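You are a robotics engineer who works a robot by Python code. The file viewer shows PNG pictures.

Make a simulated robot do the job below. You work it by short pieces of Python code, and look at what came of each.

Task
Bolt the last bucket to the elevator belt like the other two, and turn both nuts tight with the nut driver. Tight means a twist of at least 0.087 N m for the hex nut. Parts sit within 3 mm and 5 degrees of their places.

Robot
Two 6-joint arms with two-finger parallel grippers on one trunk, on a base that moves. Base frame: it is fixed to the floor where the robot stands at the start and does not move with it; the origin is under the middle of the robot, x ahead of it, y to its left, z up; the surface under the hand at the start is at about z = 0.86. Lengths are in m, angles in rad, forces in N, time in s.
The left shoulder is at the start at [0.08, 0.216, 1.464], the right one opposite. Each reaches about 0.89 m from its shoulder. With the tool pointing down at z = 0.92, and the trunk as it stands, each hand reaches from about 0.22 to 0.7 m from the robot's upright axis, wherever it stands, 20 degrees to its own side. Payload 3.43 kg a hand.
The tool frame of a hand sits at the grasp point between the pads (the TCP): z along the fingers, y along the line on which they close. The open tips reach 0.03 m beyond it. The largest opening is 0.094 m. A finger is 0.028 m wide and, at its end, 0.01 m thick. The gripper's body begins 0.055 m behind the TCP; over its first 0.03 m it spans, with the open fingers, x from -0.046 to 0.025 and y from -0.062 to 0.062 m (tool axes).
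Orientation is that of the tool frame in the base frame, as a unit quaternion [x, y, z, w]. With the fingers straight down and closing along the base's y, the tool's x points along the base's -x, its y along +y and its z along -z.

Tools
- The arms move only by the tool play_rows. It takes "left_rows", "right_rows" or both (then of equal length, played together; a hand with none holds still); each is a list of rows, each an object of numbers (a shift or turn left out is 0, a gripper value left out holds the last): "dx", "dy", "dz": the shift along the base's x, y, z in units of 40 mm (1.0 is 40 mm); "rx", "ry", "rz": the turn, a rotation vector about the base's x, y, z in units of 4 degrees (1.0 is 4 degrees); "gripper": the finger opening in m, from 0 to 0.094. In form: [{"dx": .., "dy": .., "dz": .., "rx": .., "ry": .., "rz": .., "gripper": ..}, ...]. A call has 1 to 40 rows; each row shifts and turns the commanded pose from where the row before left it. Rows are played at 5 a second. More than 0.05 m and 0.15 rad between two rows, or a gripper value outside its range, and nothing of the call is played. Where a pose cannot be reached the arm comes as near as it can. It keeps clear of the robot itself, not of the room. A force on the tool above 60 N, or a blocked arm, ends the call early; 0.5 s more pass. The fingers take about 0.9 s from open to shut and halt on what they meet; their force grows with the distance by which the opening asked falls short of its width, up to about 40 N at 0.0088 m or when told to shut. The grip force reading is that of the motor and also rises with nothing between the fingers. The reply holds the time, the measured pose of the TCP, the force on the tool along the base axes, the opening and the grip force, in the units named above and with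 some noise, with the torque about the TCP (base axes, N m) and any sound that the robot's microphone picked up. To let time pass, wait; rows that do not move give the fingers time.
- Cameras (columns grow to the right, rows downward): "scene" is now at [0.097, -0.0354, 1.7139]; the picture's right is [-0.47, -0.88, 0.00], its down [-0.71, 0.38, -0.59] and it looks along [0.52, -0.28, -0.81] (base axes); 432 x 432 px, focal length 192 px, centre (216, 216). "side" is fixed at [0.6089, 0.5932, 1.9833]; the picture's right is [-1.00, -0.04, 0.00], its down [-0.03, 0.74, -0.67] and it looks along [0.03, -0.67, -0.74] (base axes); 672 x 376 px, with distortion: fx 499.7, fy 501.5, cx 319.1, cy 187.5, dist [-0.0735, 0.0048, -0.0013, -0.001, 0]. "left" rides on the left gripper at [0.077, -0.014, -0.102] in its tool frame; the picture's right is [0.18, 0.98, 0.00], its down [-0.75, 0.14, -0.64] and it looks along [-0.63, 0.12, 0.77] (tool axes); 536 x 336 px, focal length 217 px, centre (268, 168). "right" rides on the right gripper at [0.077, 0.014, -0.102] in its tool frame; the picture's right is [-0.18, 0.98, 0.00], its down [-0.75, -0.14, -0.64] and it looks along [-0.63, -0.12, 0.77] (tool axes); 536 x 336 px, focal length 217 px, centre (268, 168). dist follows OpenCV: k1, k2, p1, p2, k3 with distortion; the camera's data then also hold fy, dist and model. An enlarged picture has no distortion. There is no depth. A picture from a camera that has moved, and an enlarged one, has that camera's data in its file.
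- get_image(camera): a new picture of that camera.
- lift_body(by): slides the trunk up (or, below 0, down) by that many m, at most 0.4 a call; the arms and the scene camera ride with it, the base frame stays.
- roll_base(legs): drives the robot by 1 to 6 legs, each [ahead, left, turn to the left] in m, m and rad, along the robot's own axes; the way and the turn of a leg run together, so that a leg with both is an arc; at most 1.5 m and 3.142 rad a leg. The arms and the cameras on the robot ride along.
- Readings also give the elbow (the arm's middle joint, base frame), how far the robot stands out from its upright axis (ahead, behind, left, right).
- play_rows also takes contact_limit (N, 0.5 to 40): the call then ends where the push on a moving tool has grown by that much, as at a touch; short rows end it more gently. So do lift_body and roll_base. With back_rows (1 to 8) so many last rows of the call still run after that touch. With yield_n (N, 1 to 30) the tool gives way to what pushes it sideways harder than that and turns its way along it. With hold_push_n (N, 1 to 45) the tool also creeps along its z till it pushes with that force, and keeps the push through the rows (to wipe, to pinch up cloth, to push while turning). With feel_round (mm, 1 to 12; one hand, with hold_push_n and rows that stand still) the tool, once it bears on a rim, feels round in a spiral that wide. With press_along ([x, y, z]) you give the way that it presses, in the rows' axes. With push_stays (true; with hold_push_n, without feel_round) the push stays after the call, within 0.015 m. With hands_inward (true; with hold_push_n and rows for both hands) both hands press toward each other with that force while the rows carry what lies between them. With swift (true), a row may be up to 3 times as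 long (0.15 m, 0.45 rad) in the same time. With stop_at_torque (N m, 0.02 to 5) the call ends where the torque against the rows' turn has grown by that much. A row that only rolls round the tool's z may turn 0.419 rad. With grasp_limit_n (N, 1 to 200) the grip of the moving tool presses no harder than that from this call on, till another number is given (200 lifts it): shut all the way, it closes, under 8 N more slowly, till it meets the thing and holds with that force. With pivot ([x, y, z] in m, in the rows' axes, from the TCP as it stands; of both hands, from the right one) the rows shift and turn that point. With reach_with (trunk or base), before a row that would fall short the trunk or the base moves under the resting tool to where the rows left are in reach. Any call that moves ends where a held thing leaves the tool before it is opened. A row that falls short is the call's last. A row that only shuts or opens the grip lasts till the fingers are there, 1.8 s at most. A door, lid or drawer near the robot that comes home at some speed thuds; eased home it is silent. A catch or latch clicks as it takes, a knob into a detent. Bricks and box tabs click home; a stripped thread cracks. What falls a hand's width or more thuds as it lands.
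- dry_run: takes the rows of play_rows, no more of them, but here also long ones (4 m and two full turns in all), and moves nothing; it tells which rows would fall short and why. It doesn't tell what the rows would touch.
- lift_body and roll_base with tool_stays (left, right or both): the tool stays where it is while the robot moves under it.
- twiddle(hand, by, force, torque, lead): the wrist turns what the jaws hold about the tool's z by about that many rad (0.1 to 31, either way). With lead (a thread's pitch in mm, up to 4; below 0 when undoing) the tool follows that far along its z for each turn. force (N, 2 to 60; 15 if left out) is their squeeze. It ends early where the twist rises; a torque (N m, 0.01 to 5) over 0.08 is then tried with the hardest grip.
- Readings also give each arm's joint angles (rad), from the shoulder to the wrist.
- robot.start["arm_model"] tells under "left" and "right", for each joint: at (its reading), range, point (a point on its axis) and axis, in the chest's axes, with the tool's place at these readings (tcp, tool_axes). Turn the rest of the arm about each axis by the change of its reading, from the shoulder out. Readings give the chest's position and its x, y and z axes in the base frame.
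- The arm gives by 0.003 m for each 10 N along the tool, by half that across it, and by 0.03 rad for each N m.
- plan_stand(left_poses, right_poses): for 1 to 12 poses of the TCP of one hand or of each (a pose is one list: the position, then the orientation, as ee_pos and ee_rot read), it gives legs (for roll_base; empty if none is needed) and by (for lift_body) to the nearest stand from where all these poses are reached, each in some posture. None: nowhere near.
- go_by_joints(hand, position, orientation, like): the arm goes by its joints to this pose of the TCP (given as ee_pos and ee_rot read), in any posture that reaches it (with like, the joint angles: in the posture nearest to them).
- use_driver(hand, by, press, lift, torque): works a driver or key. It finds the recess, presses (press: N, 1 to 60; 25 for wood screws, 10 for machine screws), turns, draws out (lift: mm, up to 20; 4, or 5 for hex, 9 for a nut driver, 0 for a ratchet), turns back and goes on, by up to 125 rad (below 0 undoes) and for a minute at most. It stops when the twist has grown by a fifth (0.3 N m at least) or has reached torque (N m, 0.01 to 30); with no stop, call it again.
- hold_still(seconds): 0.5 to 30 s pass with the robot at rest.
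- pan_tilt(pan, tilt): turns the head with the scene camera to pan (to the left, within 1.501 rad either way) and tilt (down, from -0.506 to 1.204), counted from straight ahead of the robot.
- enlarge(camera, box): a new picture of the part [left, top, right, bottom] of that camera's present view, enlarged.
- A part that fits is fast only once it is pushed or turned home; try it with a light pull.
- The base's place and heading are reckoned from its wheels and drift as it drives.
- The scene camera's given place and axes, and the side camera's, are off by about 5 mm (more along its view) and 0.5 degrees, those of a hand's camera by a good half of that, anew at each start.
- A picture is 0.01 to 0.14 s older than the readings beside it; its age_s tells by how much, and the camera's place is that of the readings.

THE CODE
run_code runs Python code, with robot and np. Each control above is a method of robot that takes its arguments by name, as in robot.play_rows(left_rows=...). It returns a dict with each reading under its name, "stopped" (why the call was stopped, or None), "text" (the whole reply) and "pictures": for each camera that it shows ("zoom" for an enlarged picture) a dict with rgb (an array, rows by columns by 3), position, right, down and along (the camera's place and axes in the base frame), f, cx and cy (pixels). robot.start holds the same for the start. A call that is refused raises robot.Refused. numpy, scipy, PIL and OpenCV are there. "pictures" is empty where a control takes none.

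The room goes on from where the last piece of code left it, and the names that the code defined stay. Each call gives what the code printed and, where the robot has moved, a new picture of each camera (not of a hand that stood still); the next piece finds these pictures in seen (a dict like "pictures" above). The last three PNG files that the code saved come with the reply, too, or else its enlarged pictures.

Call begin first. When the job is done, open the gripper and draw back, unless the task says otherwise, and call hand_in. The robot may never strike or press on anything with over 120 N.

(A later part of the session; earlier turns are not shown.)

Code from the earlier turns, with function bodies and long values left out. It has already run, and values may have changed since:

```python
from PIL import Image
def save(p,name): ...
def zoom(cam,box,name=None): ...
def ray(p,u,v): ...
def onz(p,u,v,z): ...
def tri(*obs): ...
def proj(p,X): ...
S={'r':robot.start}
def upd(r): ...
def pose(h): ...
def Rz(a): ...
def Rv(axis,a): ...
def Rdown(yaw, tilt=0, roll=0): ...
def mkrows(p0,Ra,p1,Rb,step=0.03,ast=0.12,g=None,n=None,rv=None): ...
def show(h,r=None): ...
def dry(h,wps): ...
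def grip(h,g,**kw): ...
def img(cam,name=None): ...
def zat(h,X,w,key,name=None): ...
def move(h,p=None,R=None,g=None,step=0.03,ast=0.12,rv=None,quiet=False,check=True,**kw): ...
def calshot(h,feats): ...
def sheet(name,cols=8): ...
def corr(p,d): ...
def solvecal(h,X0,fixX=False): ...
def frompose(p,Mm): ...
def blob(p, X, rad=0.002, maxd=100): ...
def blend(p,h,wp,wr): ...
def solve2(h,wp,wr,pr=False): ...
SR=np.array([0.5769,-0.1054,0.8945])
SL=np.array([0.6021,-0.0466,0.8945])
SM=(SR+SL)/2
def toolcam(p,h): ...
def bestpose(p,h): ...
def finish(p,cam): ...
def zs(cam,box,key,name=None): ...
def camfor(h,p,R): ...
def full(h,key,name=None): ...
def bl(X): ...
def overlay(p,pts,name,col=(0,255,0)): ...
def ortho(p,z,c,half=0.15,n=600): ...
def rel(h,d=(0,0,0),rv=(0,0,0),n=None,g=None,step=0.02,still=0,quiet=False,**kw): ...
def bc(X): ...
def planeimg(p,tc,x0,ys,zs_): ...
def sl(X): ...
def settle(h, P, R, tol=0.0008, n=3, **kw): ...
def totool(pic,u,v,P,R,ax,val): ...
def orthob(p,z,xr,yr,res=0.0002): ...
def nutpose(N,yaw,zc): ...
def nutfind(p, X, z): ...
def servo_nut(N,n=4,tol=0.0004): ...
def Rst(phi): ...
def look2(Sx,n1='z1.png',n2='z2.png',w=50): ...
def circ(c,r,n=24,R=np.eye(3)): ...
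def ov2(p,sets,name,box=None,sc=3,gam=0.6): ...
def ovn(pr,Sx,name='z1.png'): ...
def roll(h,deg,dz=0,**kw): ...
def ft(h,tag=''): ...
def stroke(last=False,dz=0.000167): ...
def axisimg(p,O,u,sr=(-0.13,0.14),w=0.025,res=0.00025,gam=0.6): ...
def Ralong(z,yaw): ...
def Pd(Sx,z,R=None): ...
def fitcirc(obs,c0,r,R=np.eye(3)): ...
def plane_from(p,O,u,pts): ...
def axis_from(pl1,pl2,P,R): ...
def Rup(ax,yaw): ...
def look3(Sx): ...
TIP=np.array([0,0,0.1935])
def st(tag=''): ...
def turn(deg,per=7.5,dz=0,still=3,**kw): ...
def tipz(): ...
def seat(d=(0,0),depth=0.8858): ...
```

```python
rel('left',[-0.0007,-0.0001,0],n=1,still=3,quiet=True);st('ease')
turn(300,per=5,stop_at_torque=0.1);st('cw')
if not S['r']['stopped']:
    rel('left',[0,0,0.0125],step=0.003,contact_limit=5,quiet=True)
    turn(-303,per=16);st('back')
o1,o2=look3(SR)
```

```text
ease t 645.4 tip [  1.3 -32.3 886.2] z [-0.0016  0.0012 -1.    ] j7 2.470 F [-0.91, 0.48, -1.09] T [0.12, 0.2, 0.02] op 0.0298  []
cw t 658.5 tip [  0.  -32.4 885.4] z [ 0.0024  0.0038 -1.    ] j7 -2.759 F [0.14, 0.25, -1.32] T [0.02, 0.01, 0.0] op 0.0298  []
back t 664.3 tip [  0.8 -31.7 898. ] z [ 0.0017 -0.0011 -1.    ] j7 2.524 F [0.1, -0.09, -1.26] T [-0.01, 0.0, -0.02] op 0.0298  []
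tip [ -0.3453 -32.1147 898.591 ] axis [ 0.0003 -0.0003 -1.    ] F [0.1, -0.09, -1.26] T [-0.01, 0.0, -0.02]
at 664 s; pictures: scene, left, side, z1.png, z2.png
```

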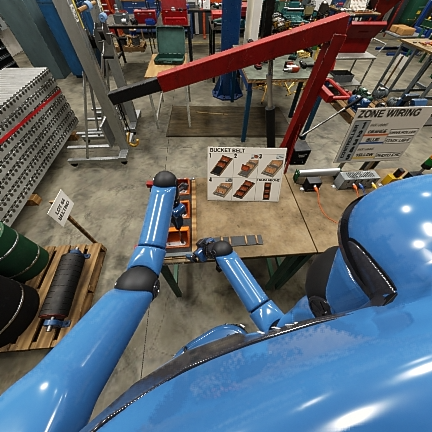

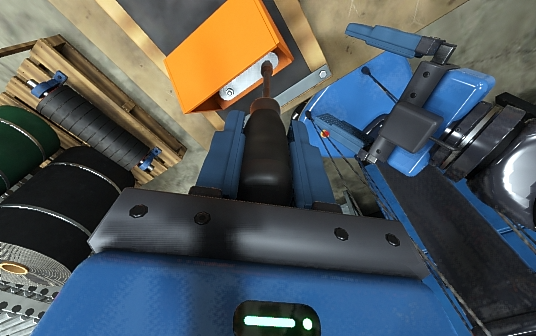

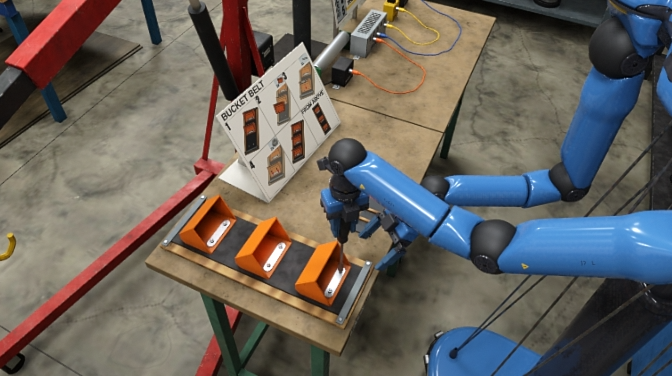

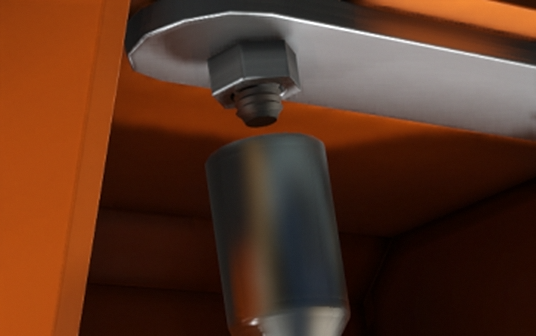

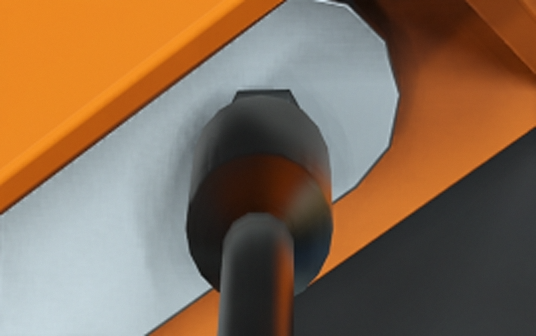

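```python
ok=seat((-0.0003,-0.0002))
def twist(n=4):
    v=[]
    for i in range(n):
        r=upd(robot.hold_still(seconds=0.5));v.append(r['left_wrist_torque'][2])
    return float(np.mean(v))
def creep(maxdeg=300):
    tot=0
    while tot<maxdeg and S['r']['left_joint angles'][6]>-2.35:
        r=turn(30,per=2,still=1,stop_at_torque=0.09);tot+=30;st('cw %d'%tot)
        if r['stopped'] or r['left_wrist_torque'][2]>0.07: return True
    return False
if ok: print(creep(),twist())
o1,o2=look3(SR)
```

```text
seat t 667.7 tip [  0.3 -31.9 886.4] z [ 0. -0. -1.] j7 2.524 F [0.43, -0.04, -1.13] T [0.01, -0.04, -0.01] op 0.0298  []
cw 30 t 671.6 tip [ -0.9 -31.3 887.6] z [-0.0028  0.0002 -1.    ] j7 2.009 F [0.2, 0.8, -1.2] T [0.18, -0.15, 0.02] op 0.0298  []
cw 60 t 675.1 tip [ -0.4 -32.4 886.4] z [ 0.0053 -0.0019 -1.    ] j7 1.482 F [0.9, -0.1, -1.2] T [0.15, -0.13, -0.01] op 0.0298  []
cw 90 t 678.4 tip [ -1.1 -32.4 886.9] z [ 0.0023 -0.0016 -1.    ] j7 0.960 F [0.3, 1.3, -1.2] T [0.15, -0.16, 0.02] op 0.0298  []
cw 120 t 681.7 tip [ -0.8 -32.6 887.3] z [-0.0036  0.0063 -1.    ] j7 0.440 F [0.3, 1.1, -1.5] T [0.3, -0.11, 0.01] op 0.0298  []
cw 150 t 685.2 tip [  0.4 -33.1 887. ] z [ 0.0018 -0.007  -1.    ] j7 -0.093 F [1.4, 1.8, -1.7] T [0.19, -0.16, 0.02] op 0.0298  []
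cw 180 t 688.8 tip [ -2.  -32.4 886.7] z [-0.0078  0.0028 -1.    ] j7 -0.616 F [0.9, 1.3, -1.8] T [0.19, -0.14, -0.01] op 0.0298  []
cw 210 t 691.8 tip [ -0.9 -32.9 886.6] z [ 0.0014 -0.0071 -1.    ] j7 -1.005 F [0.4, -0.1, -2.0] T [0.11, -0.15, -0.03] op 0.0298 stopped in row 13 (left hand): the torque grew by the amount asked; the commanded pose is now the measured one []
True -0.0025
tip [ -1.0612 -32.3921 887.8286] axis [ 0.0063 -0.0024 -1.    ] F [0.63, 0.26, -1.25] T [0.04, -0.15, -0.01]
at 694 s; pictures: scene, left, side, z1.png, z2.png
```

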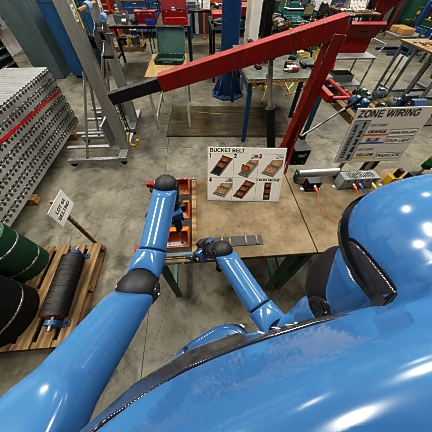

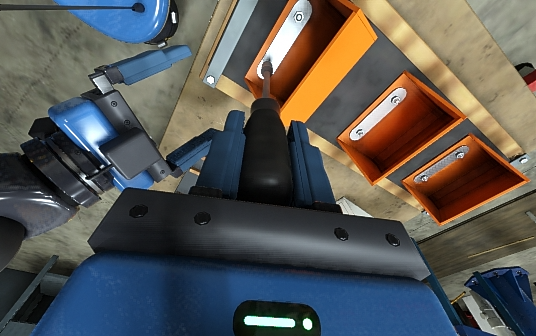

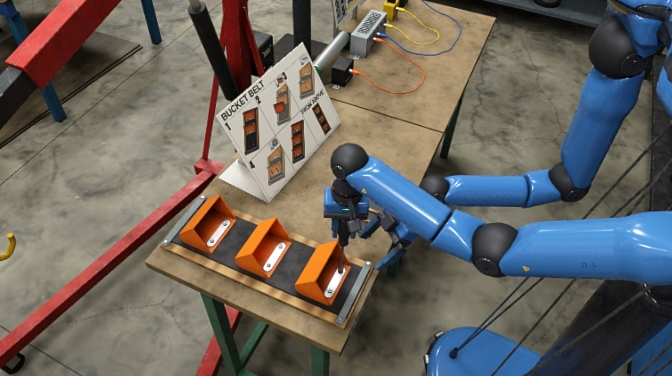

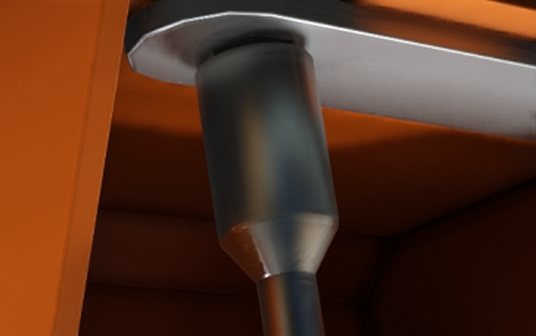

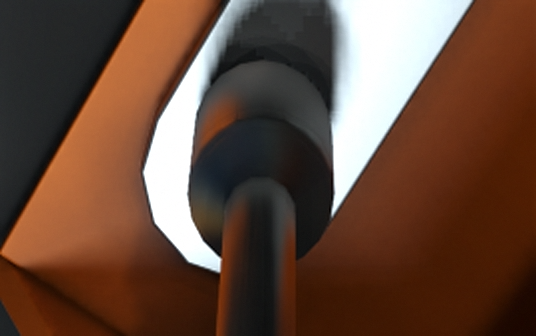

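```python
rel('left',[0.0004,0.0002,-0.0013],n=2,still=2,contact_limit=3,quiet=True);st('deeper')
def nudge(target=0.2,nmax=25,stepdeg=1.0):
    for i in range(nmax):
        r=turn(stepdeg,per=stepdeg,still=2);t=np.mean([r['left_wrist_torque'][2],twist(2),twist(1)])
        print(i,'j7 %.3f'%S['r']['left_joint angles'][6],'Tz %.3f'%t,'tipz %.4f'%tipz(),[l for l in r['text'].split('\n') if 'sound' in l or 'heard' in l or 'crack' in l])
        if t>=target: return True
    return False
print(nudge(0.15,15))
```

```text
deeper t 694.9 tip [ -1.5 -32.  884.5] z [ 0.0014 -0.0042 -1.    ] j7 -1.005 F [-0.29, 0.43, -0.66] T [0.03, -0.02, -0.01] op 0.0298  []
0 j7 -1.025 Tz 0.000 tipz 0.8864 []
1 j7 -1.042 Tz -0.002 tipz 0.8861 []
2 j7 -1.058 Tz 0.027 tipz 0.8846 []
3 j7 -1.075 Tz 0.008 tipz 0.8846 []
4 j7 -1.094 Tz 0.038 tipz 0.8857 []
5 j7 -1.110 Tz 0.012 tipz 0.8858 []
6 j7 -1.129 Tz 0.012 tipz 0.8850 []
7 j7 -1.145 Tz 0.008 tipz 0.8852 []
8 j7 -1.164 Tz 0.028 tipz 0.8856 []
9 j7 -1.178 Tz 0.013 tipz 0.8860 []
10 j7 -1.197 Tz 0.008 tipz 0.8854 []
11 j7 -1.213 Tz 0.037 tipz 0.8854 []
12 j7 -1.232 Tz 0.015 tipz 0.8854 []
13 j7 -1.250 Tz 0.008 tipz 0.8853 []
14 j7 -1.267 Tz 0.022 tipz 0.8854 []
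False
at 730 s; pictures: scene, left, side
```

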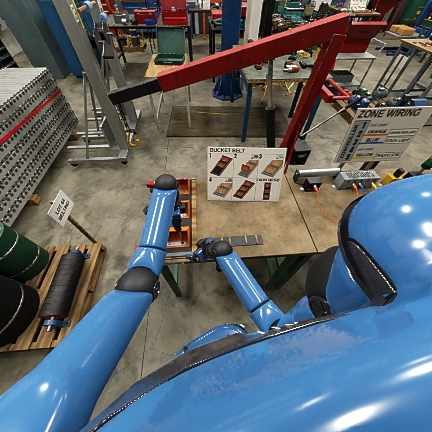

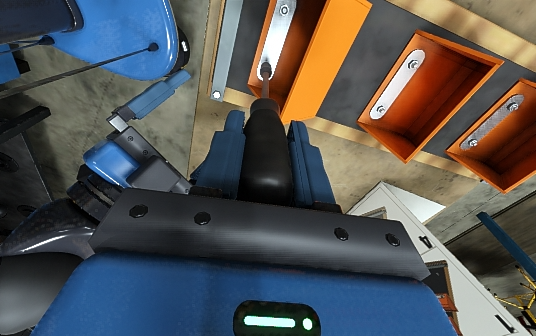

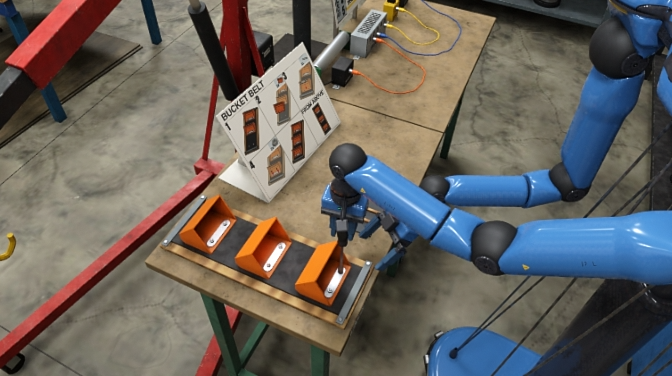

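```python
for i in range(4):
    r=turn(22,per=1.5,still=1,stop_at_torque=0.12);st('cw');t=twist(3);print('   Tz %.3f'%t)
    if r['stopped'] or t>0.07:break
o1,o2=look3(SR)
```

```text
cw t 734.0 tip [  0.5 -30.1 885.9] z [ 0.  0. -1.] j7 -1.436 F [-0.8, -1.1, -1.9] T [-0.07, 0.03, 0.02] op 0.0298 stopped in row 8 (left hand): the torque grew by the amount asked; the commanded pose is now the measured one []
   Tz 0.010
tip [  1.1474 -30.7544 884.8875] axis [ 0.0034  0.0059 -1.    ] F [-0.09, -0.19, -1.51] T [-0.07, 0.02, -0.02]
at 736 s; pictures: scene, left, side, z1.png, z2.png
```

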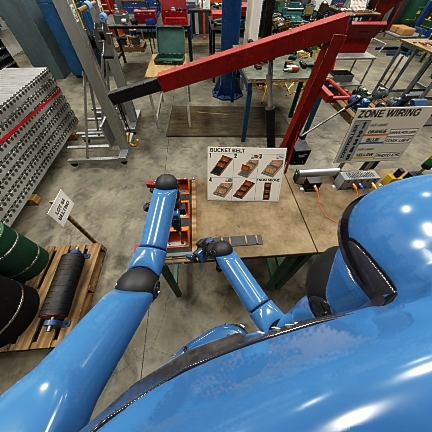

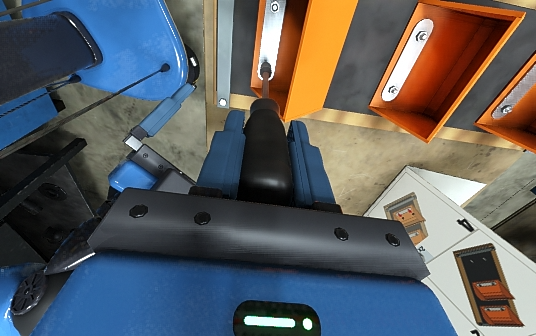

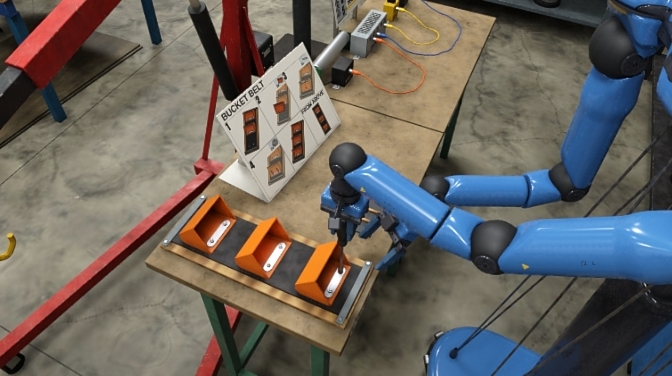

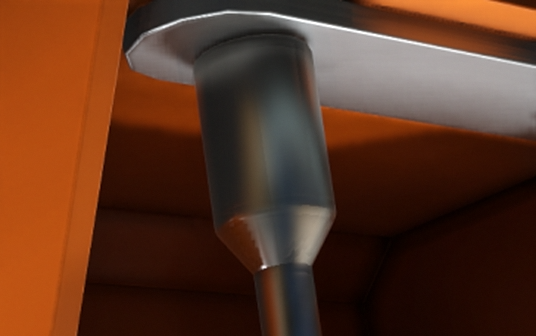

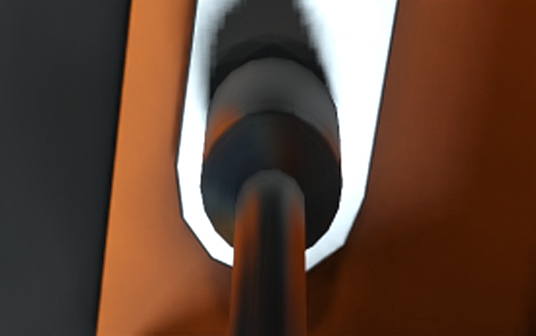

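```python
def probe(T,deg=15,per=1.0):
    j0=S['r']['left_joint angles'][6];r=turn(deg,per=per,still=0,stop_at_torque=T)
    print('limit',T,'turned %.1f deg'%np.degrees(j0-r['left_joint angles'][6]),'j7',r['left_joint angles'][6],'T',r['left_wrist_torque'],'F',r['left_wrist_force'],'tipz %.4f'%tipz(),(r['stopped'] or 'no stop')[:20],[l for l in r['text'].split('\n') if 'sound' in l or 'heard' in l or 'crack' in l])
    return r
for T in (0.12,0.12,0.15,0.15): r=probe(T)
print(r['text'])
```

```text
limit 0.12 turned 6.6 deg j7 -1.548 T [0.01, 0.09, -0.01] F [-0.5, -0.4, -0.6] tipz 0.8856 stopped in row 7 (le []
limit 0.12 turned 8.8 deg j7 -1.702 T [-0.01, 0.0, 0.02] F [0.1, -0.2, -1.3] tipz 0.8856 stopped in row 10 (l []
limit 0.15 turned 4.3 deg j7 -1.777 T [-0.02, 0.06, 0.04] F [-0.4, 0.3, -1.2] tipz 0.8856 stopped in row 5 (le []
limit 0.15 turned 14.8 deg j7 -2.035 T [-0.03, 0.04, 0.15] F [-1.5, 0.7, -0.4] tipz 0.8861 no stop []
time: 750.7
left_ee_pos: [0.5773, -0.1068, 1.0796]
left_ee_rot: [0.965, 0.264, 0.002, -0.002]
left_wrist_force: [-1.5, 0.7, -0.4]
left_wrist_torque: [-0.03, 0.04, 0.15]
left_opening: 0.0298
left_gripper_force: 36.1
left_joint angles: [-0.576, 0.75, 0.0, 1.026, -0.005, -1.777, -2.035]
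left_elbow: [0.31, 0.0676, 1.2516]
right_ee_pos: [0.4849, -0.1505, 0.9442]
right_ee_rot: [-0.18, 0.923, 0.069, 0.334]
right_wrist_force: [-0.8, 0.4, 0.3]
right_wrist_torque: [0.04, 0.0, -0.02]
right_opening: 0.0938
right_gripper_force: 0.0
right_joint angles: [-0.051, -0.197, 0.0, 1.789, 0.269, -0.941, -0.417]
right_elbow: [0.0496, -0.2175, 1.1313]
left joints allow a turn about the tool's z of: [0.873, -4.887]
trunk travel left (down, up): [-0.827, 0.013]
robot x, y, heading: [-0.0007, -0.0014, -0.0]
stands out: [0.662, 0.332, 0.312, 0.305]
chest position: [0.0007, -0.0, 1.4953]
chest axes: [[1.0, 0.0, -0.0001], [0.0, 1.0, -0.0001], [0.0001, 0.0001, 1.0]]
head pan, tilt: [-0.487, 0.939]
at 751 s; pictures: scene, left, side
```

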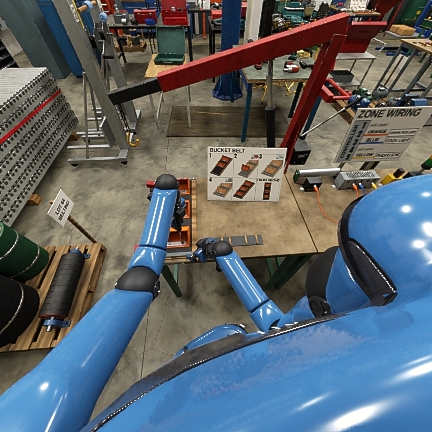

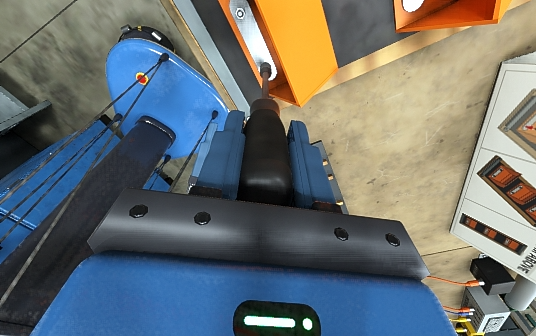

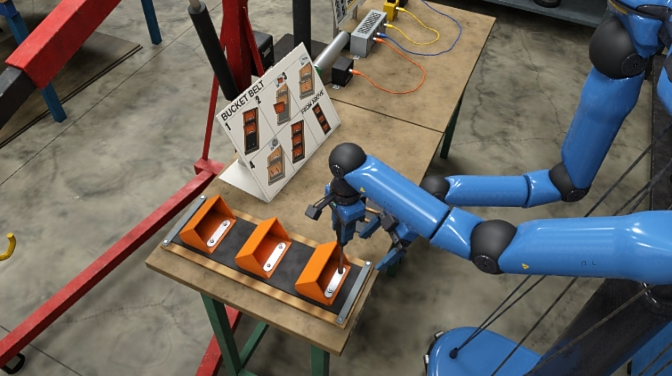

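```python
print([upd(robot.hold_still(seconds=0.5))['left_wrist_torque'][2] for i in range(6)])
def tighten(target=0.19,nmax=10,deg=4):
    for i in range(nmax):
        if S['r']['left_joint angles'][6]<-2.8: print('wrist end');return False
        r=turn(deg,per=1,still=0,stop_at_torque=0.3);v=[r['left_wrist_torque'][2]]+[upd(robot.hold_still(seconds=0.5))['left_wrist_torque'][2] for i in range(3)]
        print('j7',r['left_joint angles'][6],v,'mean %.3f'%np.mean(v),r['stopped'] or '',[l for l in r['text'].split('\n') if 'sound' in l or 'heard' in l or 'crack' in l])
        if np.mean(v)>=target or r['stopped']: return True
    return False
tighten(0.19,6)
```

```text
[0.12, 0.09, 0.02, 0.08, 0.06, 0.02]
j7 -2.108 [0.2, 0.08, 0.04, 0.02] mean 0.085  []
j7 -2.176 [0.12, 0.04, 0.02, 0.04] mean 0.055  []
j7 -2.244 [0.22, 0.06, -0.01, 0.04] mean 0.077  []
j7 -2.307 [0.18, 0.16, 0.14, 0.09] mean 0.142  []
j7 -2.381 [0.17, 0.06, 0.04, 0.01] mean 0.070  []
j7 -2.45 [0.2, 0.09, 0.07, 0.07] mean 0.108  []
at 772 s; pictures: scene, left, side
```

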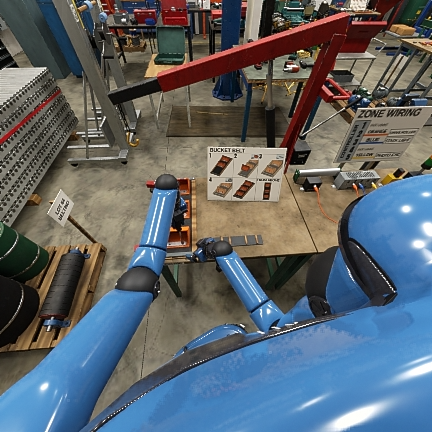

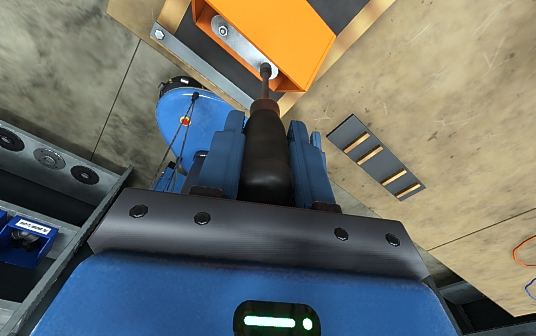

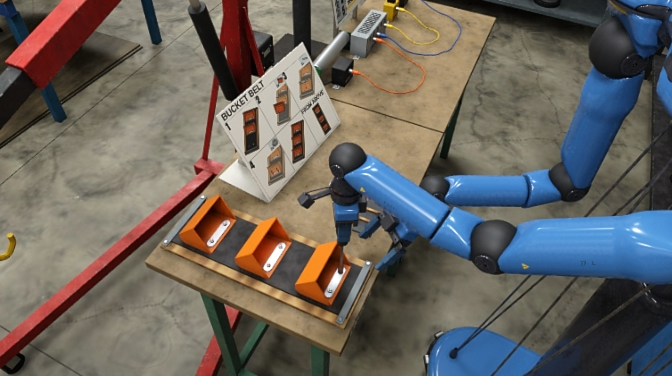

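```python
turn(-1.5,per=1.5,still=1)
rel('left',[0,0,0.018],step=0.003,contact_limit=6,quiet=True);st('up')
JR=S['r']['left_joint angles'][6]
rel('left',[0,0,0.012],step=0.006,quiet=True)
o1=zat('right',SR+[0,0,-0.004],45,'o1','z1.png')
o5=zat('right',SM+[0,0,0.004],110,'o5','z2.png')
o3=zs('left',[200,50,340,215],'o3');o4=zs('right',[220,100,370,205],'o4');Pl,Rl=o3['best']
Image.fromarray(np.vstack([axisimg(o3,Pl,Rl[:,2],(-0.06,0.21)),axisimg(o4,Pl,Rl[:,2],(-0.06,0.21))])).save('z3.png');print(Pl,Rl)
```

```text
up t 774.3 tip [  2.4 -30.4 902.4] z [-0.0001  0.002  -1.    ] j7 -2.435 F [-0.1, -0.4, -0.9] T [0.02, 0.02, 0.01] op 0.0297  []
down in picture = [-0.2896  0.9572 -0.    ]
down in picture = [ 0.3499 -0.9368 -0.    ]
[ 0.578  -0.1066  1.1086] [[ 0.9912  0.1326 -0.0007]
 [ 0.1326 -0.9912 -0.0002]
 [-0.0007  0.0001 -1.    ]]
at 776 s; pictures: scene, left, side, z1.png, z2.png, z3.png
```

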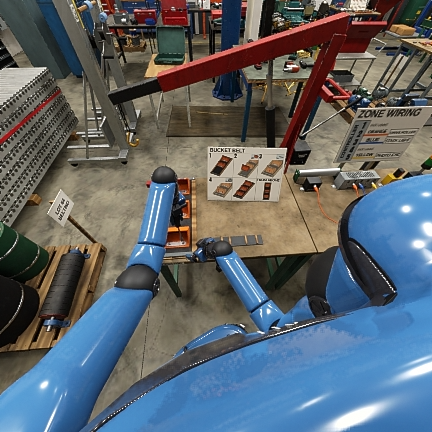

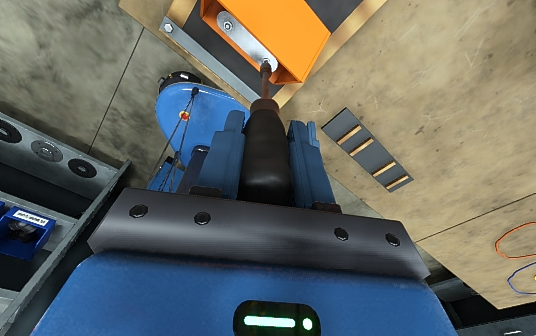

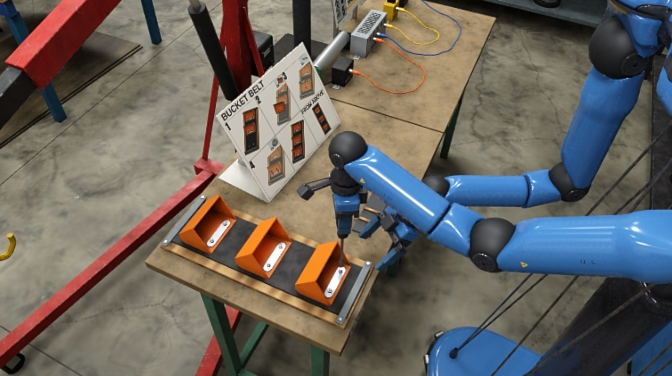

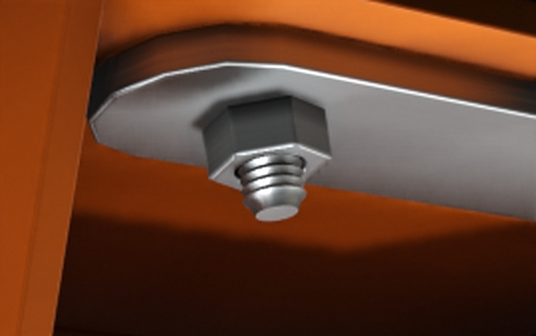

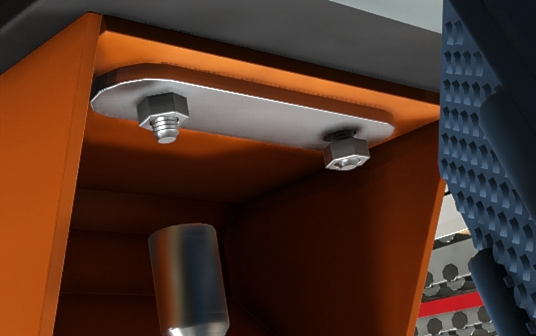

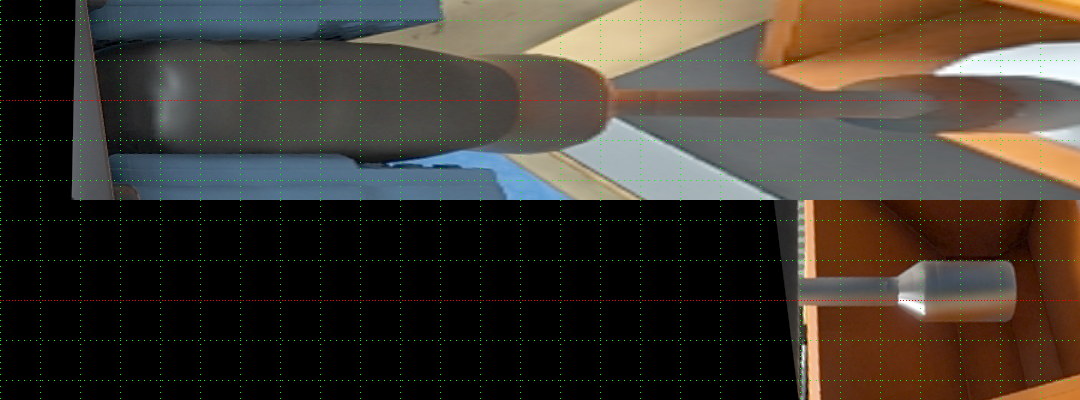

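```python
turn(-275,per=16);st('back')
TIP=np.array([-0.001,-0.0009,0.1935])
R=Rdown(np.degrees(np.arctan2(-pose('left')[1][0,1],pose('left')[1][1,1])))
move('left',Pd(SL,0.912,R),R,step=0.012,contact_limit=4,quiet=True)
move('right',[0.49,-0.115,0.945],Rdown(20,40),step=0.02,quiet=True)
settle('left',Pd(SL,0.901,R),R,n=3,contact_limit=3);st('hover')
o1,o2=look3(SL)
```

```text
back t 780.0 tip [  0.4 -31.7 915.7] z [ 0.0003 -0.0028 -1.    ] j7 2.363 F [0.19, 0.2, -0.83] T [-0.02, 0.03, 0.03] op 0.0297  []
left left over mm [-0.427   0.616  -0.2817] deg [ 0.2126 -0.1518  0.035 ]
hover t 786.8 tip [  0.8  31.1 901.7] z [-0.0025 -0.0031 -1.    ] j7 2.258 F [-0.23, -0.11, -1.25] T [0.02, 0.01, -0.01] op 0.0297  []
tip [  0.4465  30.7264 901.2776] axis [-0.0027 -0.0037 -1.    ] F [-0.23, -0.11, -1.25] T [0.02, 0.01, -0.01]
at 787 s; pictures: scene, right, left, side, z1.png, z2.png
```

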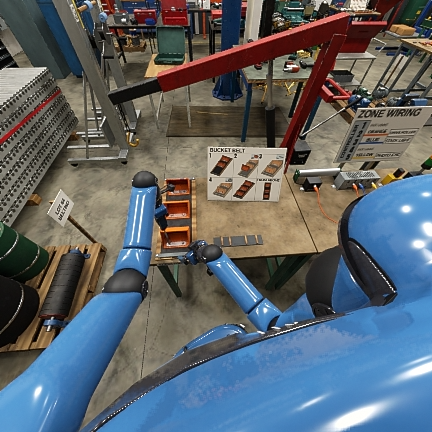

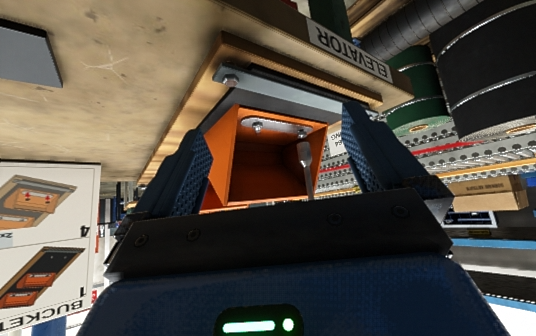

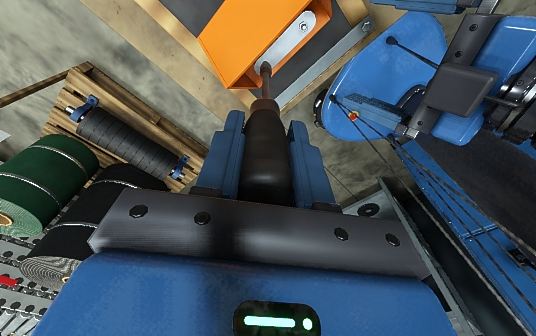

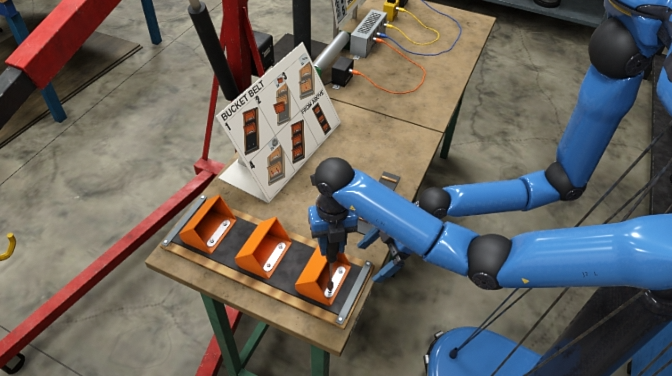

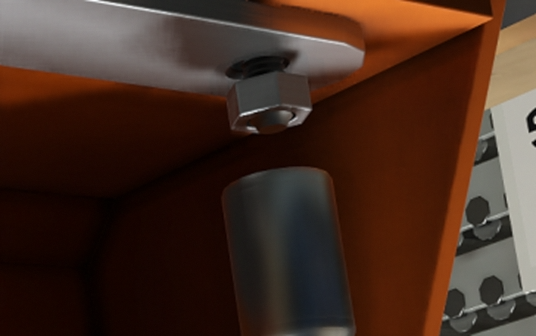

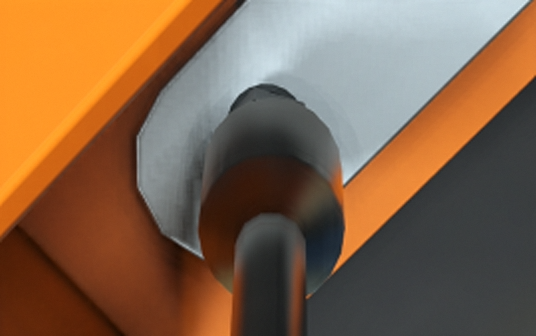

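```python
turn(19,per=5)
rel('left',[0.0006,0.0005,-0.004],n=2,still=3,contact_limit=3,quiet=True)
o1,o2=look3(SL)
```

```text
tip [  0.6904  30.9725 898.7071] axis [ 0.0012 -0.0056 -1.    ] F [0.01, -0.28, -1.23] T [-0.01, 0.04, 0.01]
at 789 s; pictures: scene, left, side, z1.png, z2.png
```

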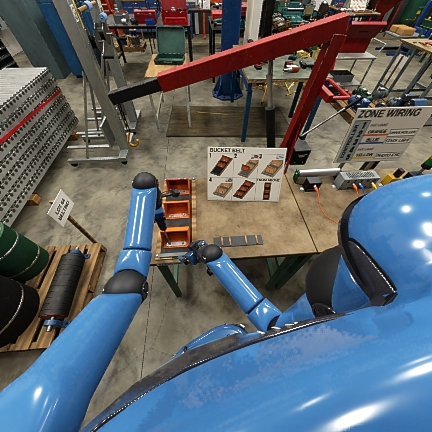

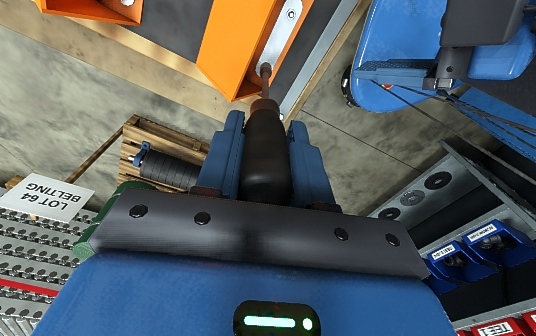

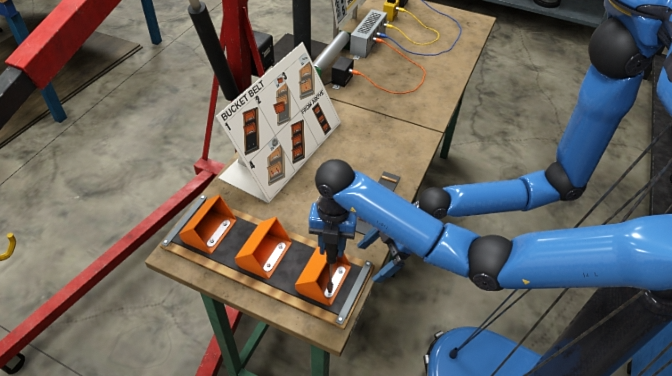

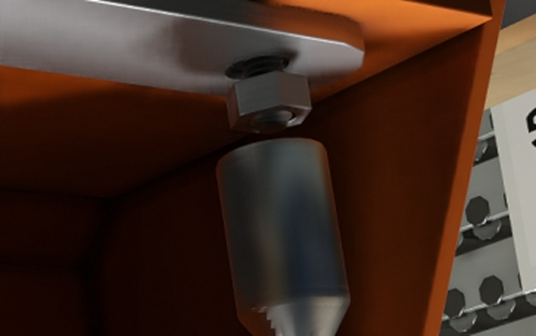

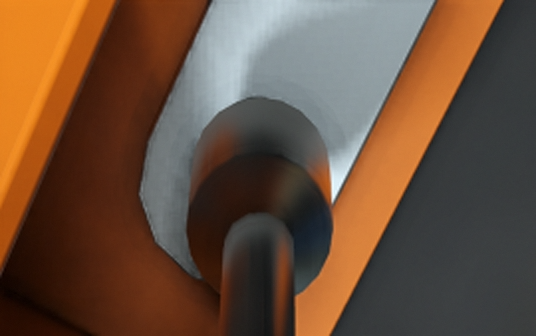

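```python
ok=seat((-0.0002,0.0006));print(ok)
o1,o2=look3(SL)
```

```text
left t 792.8 p [ 0.6019 -0.0481  1.0796] z [-0.0031 -0.0055 -1.    ] yaw 83.5 F [-0.4, 0.5, -1.7] T [0.03, 0.06, 0.02] open 0.0297 gf 35.6 stop stopped in row 9 (left hand): the force on the tool changed by as much as was asked; the commanded pose now lies on the row's line, as far along as the tool got
   q [-0.464, 0.719, 0.0, 1.086, 0.007, -1.805, 1.923]
seat t 792.8 tip [  0.8  30.5 886.1] z [-0.0031 -0.0055 -1.    ] j7 1.923 F [-0.4, 0.5, -1.7] T [0.03, 0.06, 0.02] op 0.0297 stopped in row 9 (left hand): the force on the tool changed by as much as was asked; the commanded pose now lies on the row's line, as far along as the tool got []
True
tip [  0.3913  30.6083 886.3366] axis [-0.0032 -0.0052 -1.    ] F None T [0.03, 0.06, 0.02]
at 793 s; pictures: scene, left, side, z1.png, z2.png
```

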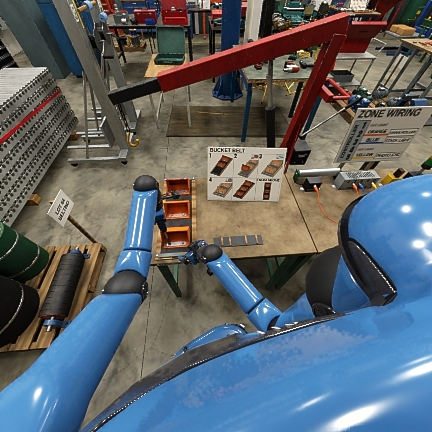

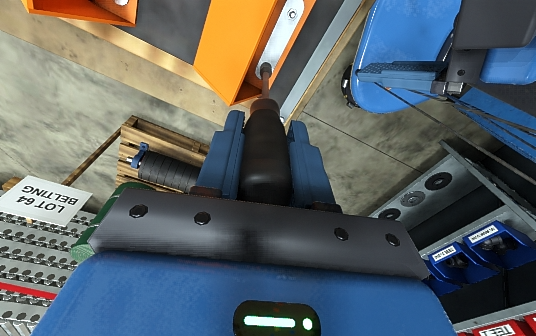

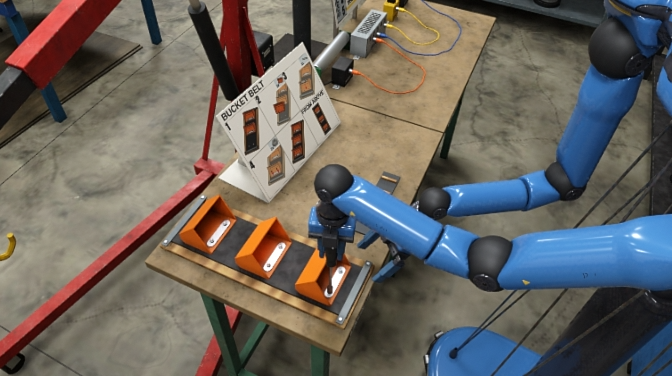

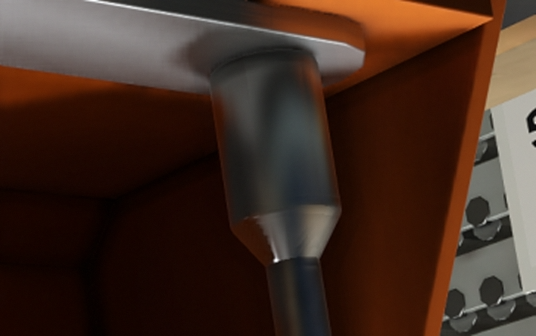

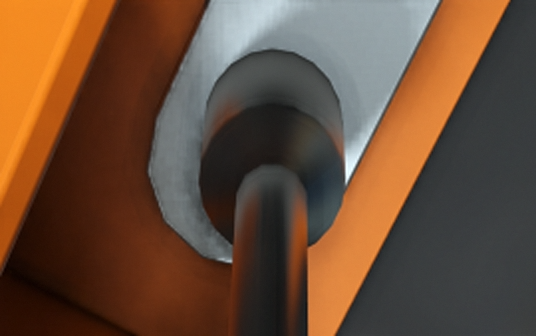

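```python
rel('left',[0,0,0.0004],n=1,still=1,quiet=True)
turn(270,stop_at_torque=0.1);st('cw')
if not S['r']['stopped']:
    rel('left',[0,0,0.015],step=0.003,contact_limit=5,quiet=True)
    turn(-302,per=16);st('back')
o1,o2=look3(SL)
```

```text
cw t 801.1 tip [ -0.1  33.9 886.5] z [ 0.0044  0.0078 -1.    ] j7 -2.784 F [0.88, 0.94, -2.3] T [0.25, -0.19, -0.02] op 0.0297  []
back t 807.1 tip [  0.5  31.9 902.2] z [-0.0015 -0.0061 -1.    ] j7 2.480 F [-0.15, -0.42, -1.27] T [-0.01, 0.0, 0.0] op 0.0297  []
tip [  0.6733  31.1633 902.2406] axis [-0.0012 -0.0065 -1.    ] F [-0.15, -0.42, -1.27] T [-0.01, 0.0, 0.0]
at 807 s; pictures: scene, left, side, z1.png, z2.png
```

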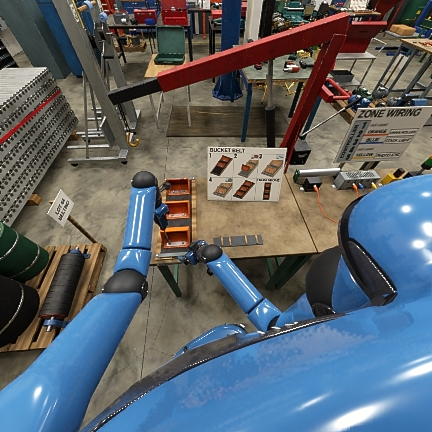

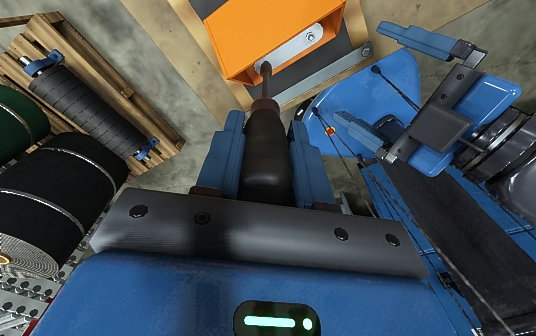

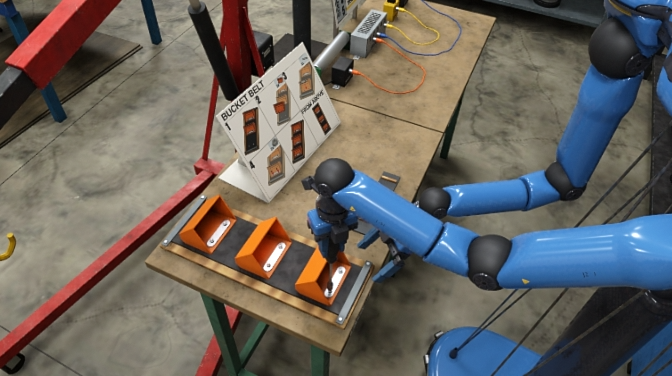

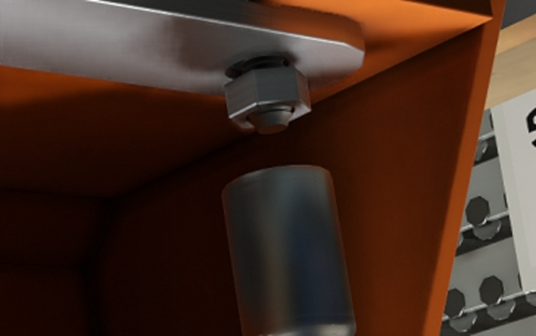

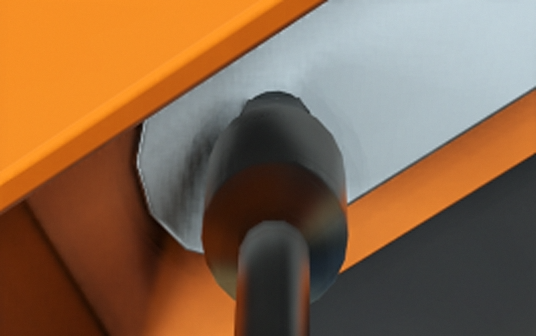

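```python
def cycle(d):
    ok=seat(d)
    if not ok: return 'not seated'
    j=S['r']['left_joint angles'][6];deg=np.degrees(j+2.79)
    turn(deg,stop_at_torque=0.1);st('cw %.0f'%deg)
    if S['r']['stopped']: return 'torque'
    rel('left',[0,0,0.015],step=0.003,contact_limit=5,quiet=True)
    turn(-302,per=16);st('back');return 'free'
print(cycle((-0.0001,0.0003)))
o1,o2=look3(SL)
```

```text
left t 809.5 p [ 0.6018 -0.0465  1.0864] z [-0.0015 -0.0061 -1.    ] yaw 115.3 F [-0.1, 0.6, -0.7] T [0.0, -0.04, -0.02] open 0.0297 gf 35.7 stop stopped in row 5 (left hand): the force on the tool changed by as much as was asked; the commanded pose now lies on the row's line, as far along as the tool got
   q [-0.466, 0.719, 0.0, 1.107, 0.005, -1.826, 2.48]
seat t 809.5 tip [ -0.3  32.1 892.9] z [-0.0015 -0.0061 -1.    ] j7 2.480 F [-0.1, 0.6, -0.7] T [0.0, -0.04, -0.02] op 0.0297 stopped in row 5 (left hand): the force on the tool changed by as much as was asked; the commanded pose now lies on the row's line, as far along as the tool got []
rock 12 t 811.9 tip [  0.9  31.8 892.3] z [ 0.0019 -0.004  -1.    ] j7 2.278 F [0.05, 0.35, 1.74] T [-0.01, 0.02, 0.02] op 0.0297  []
rock 12 t 814.3 tip [  0.4  31.7 892.2] z [-0.0042 -0.0015 -1.    ] j7 2.065 F [-0.22, 0.34, 2.04] T [-0.01, 0.04, 0.04] op 0.0297  []
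rock 12 t 816.8 tip [  0.8  31.  892.2] z [-0.0018 -0.0041 -1.    ] j7 1.854 F [0.29, -0.14, 1.73] T [-0.03, -0.01, -0.04] op 0.0297  []
rock 12 t 819.2 tip [  0.5  31.  892.5] z [-0.0028  0.0006 -1.    ] j7 1.646 F [0.02, 0.44, 1.96] T [0.03, -0.01, -0.02] op 0.0297  []
rock 12 t 821.7 tip [ -0.8  31.6 893. ] z [-0.0035 -0.0019 -1.    ] j7 1.442 F [0.14, 0.19, 1.62] T [0.04, -0.01, -0.03] op 0.0297  []
rock 12 t 824.1 tip [ -0.5  31.9 892.9] z [ 0.  0. -1.] j7 1.227 F [-0.3, 0.04, 1.79] T [0.04, 0.0, 0.02] op 0.0297  []
not seated
tip [ -0.5796  31.6707 892.7577] axis [ 0.0002 -0.0002 -1.    ] F [-0.3, 0.04, 1.79] T [0.04, 0.0, 0.02]
at 824 s; pictures: scene, left, side, z1.png, z2.png
```

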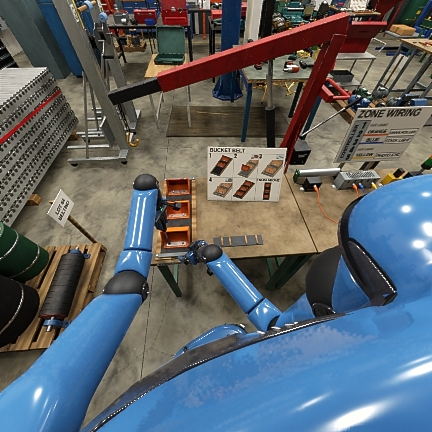

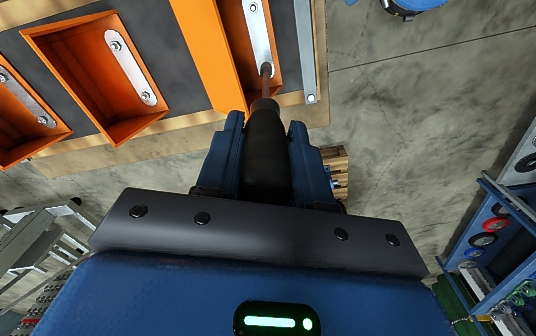

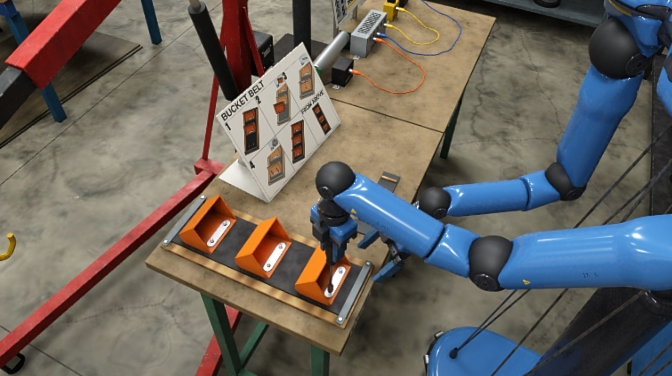

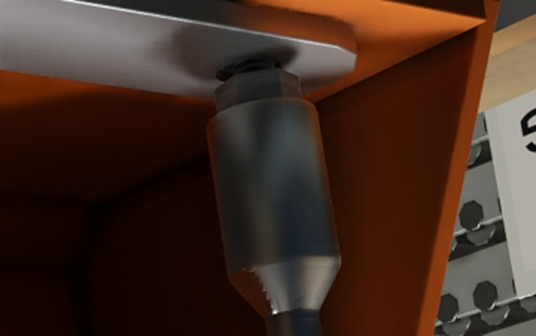

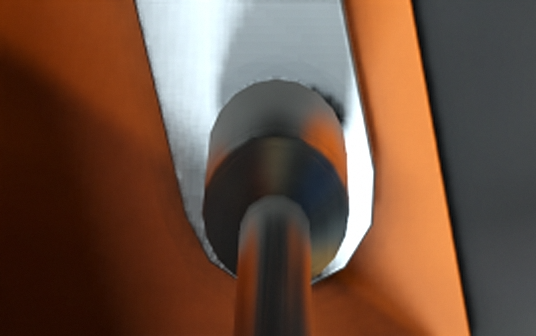

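```python
rel('left',[0,0,0.011],step=0.003,quiet=True)
turn(-70,per=12);st('back')
o1,o2=look3(SL);ov2(o2,[],'z3.png',(180,40,380,200),4,0.5);
```

```text
back t 827.3 tip [  0.1  31.9 902. ] z [ 0.0033 -0.0022 -1.    ] j7 2.447 F [-0.24, 0.48, -0.76] T [-0.01, 0.0, 0.04] op 0.0297  []
tip [ -0.3386  31.9934 901.5391] axis [ 0.0027 -0.0029 -1.    ] F [-0.24, 0.48, -0.76] T [-0.01, 0.0, 0.04]
at 827 s; pictures: scene, left, side, z1.png, z2.png, z3.png
```

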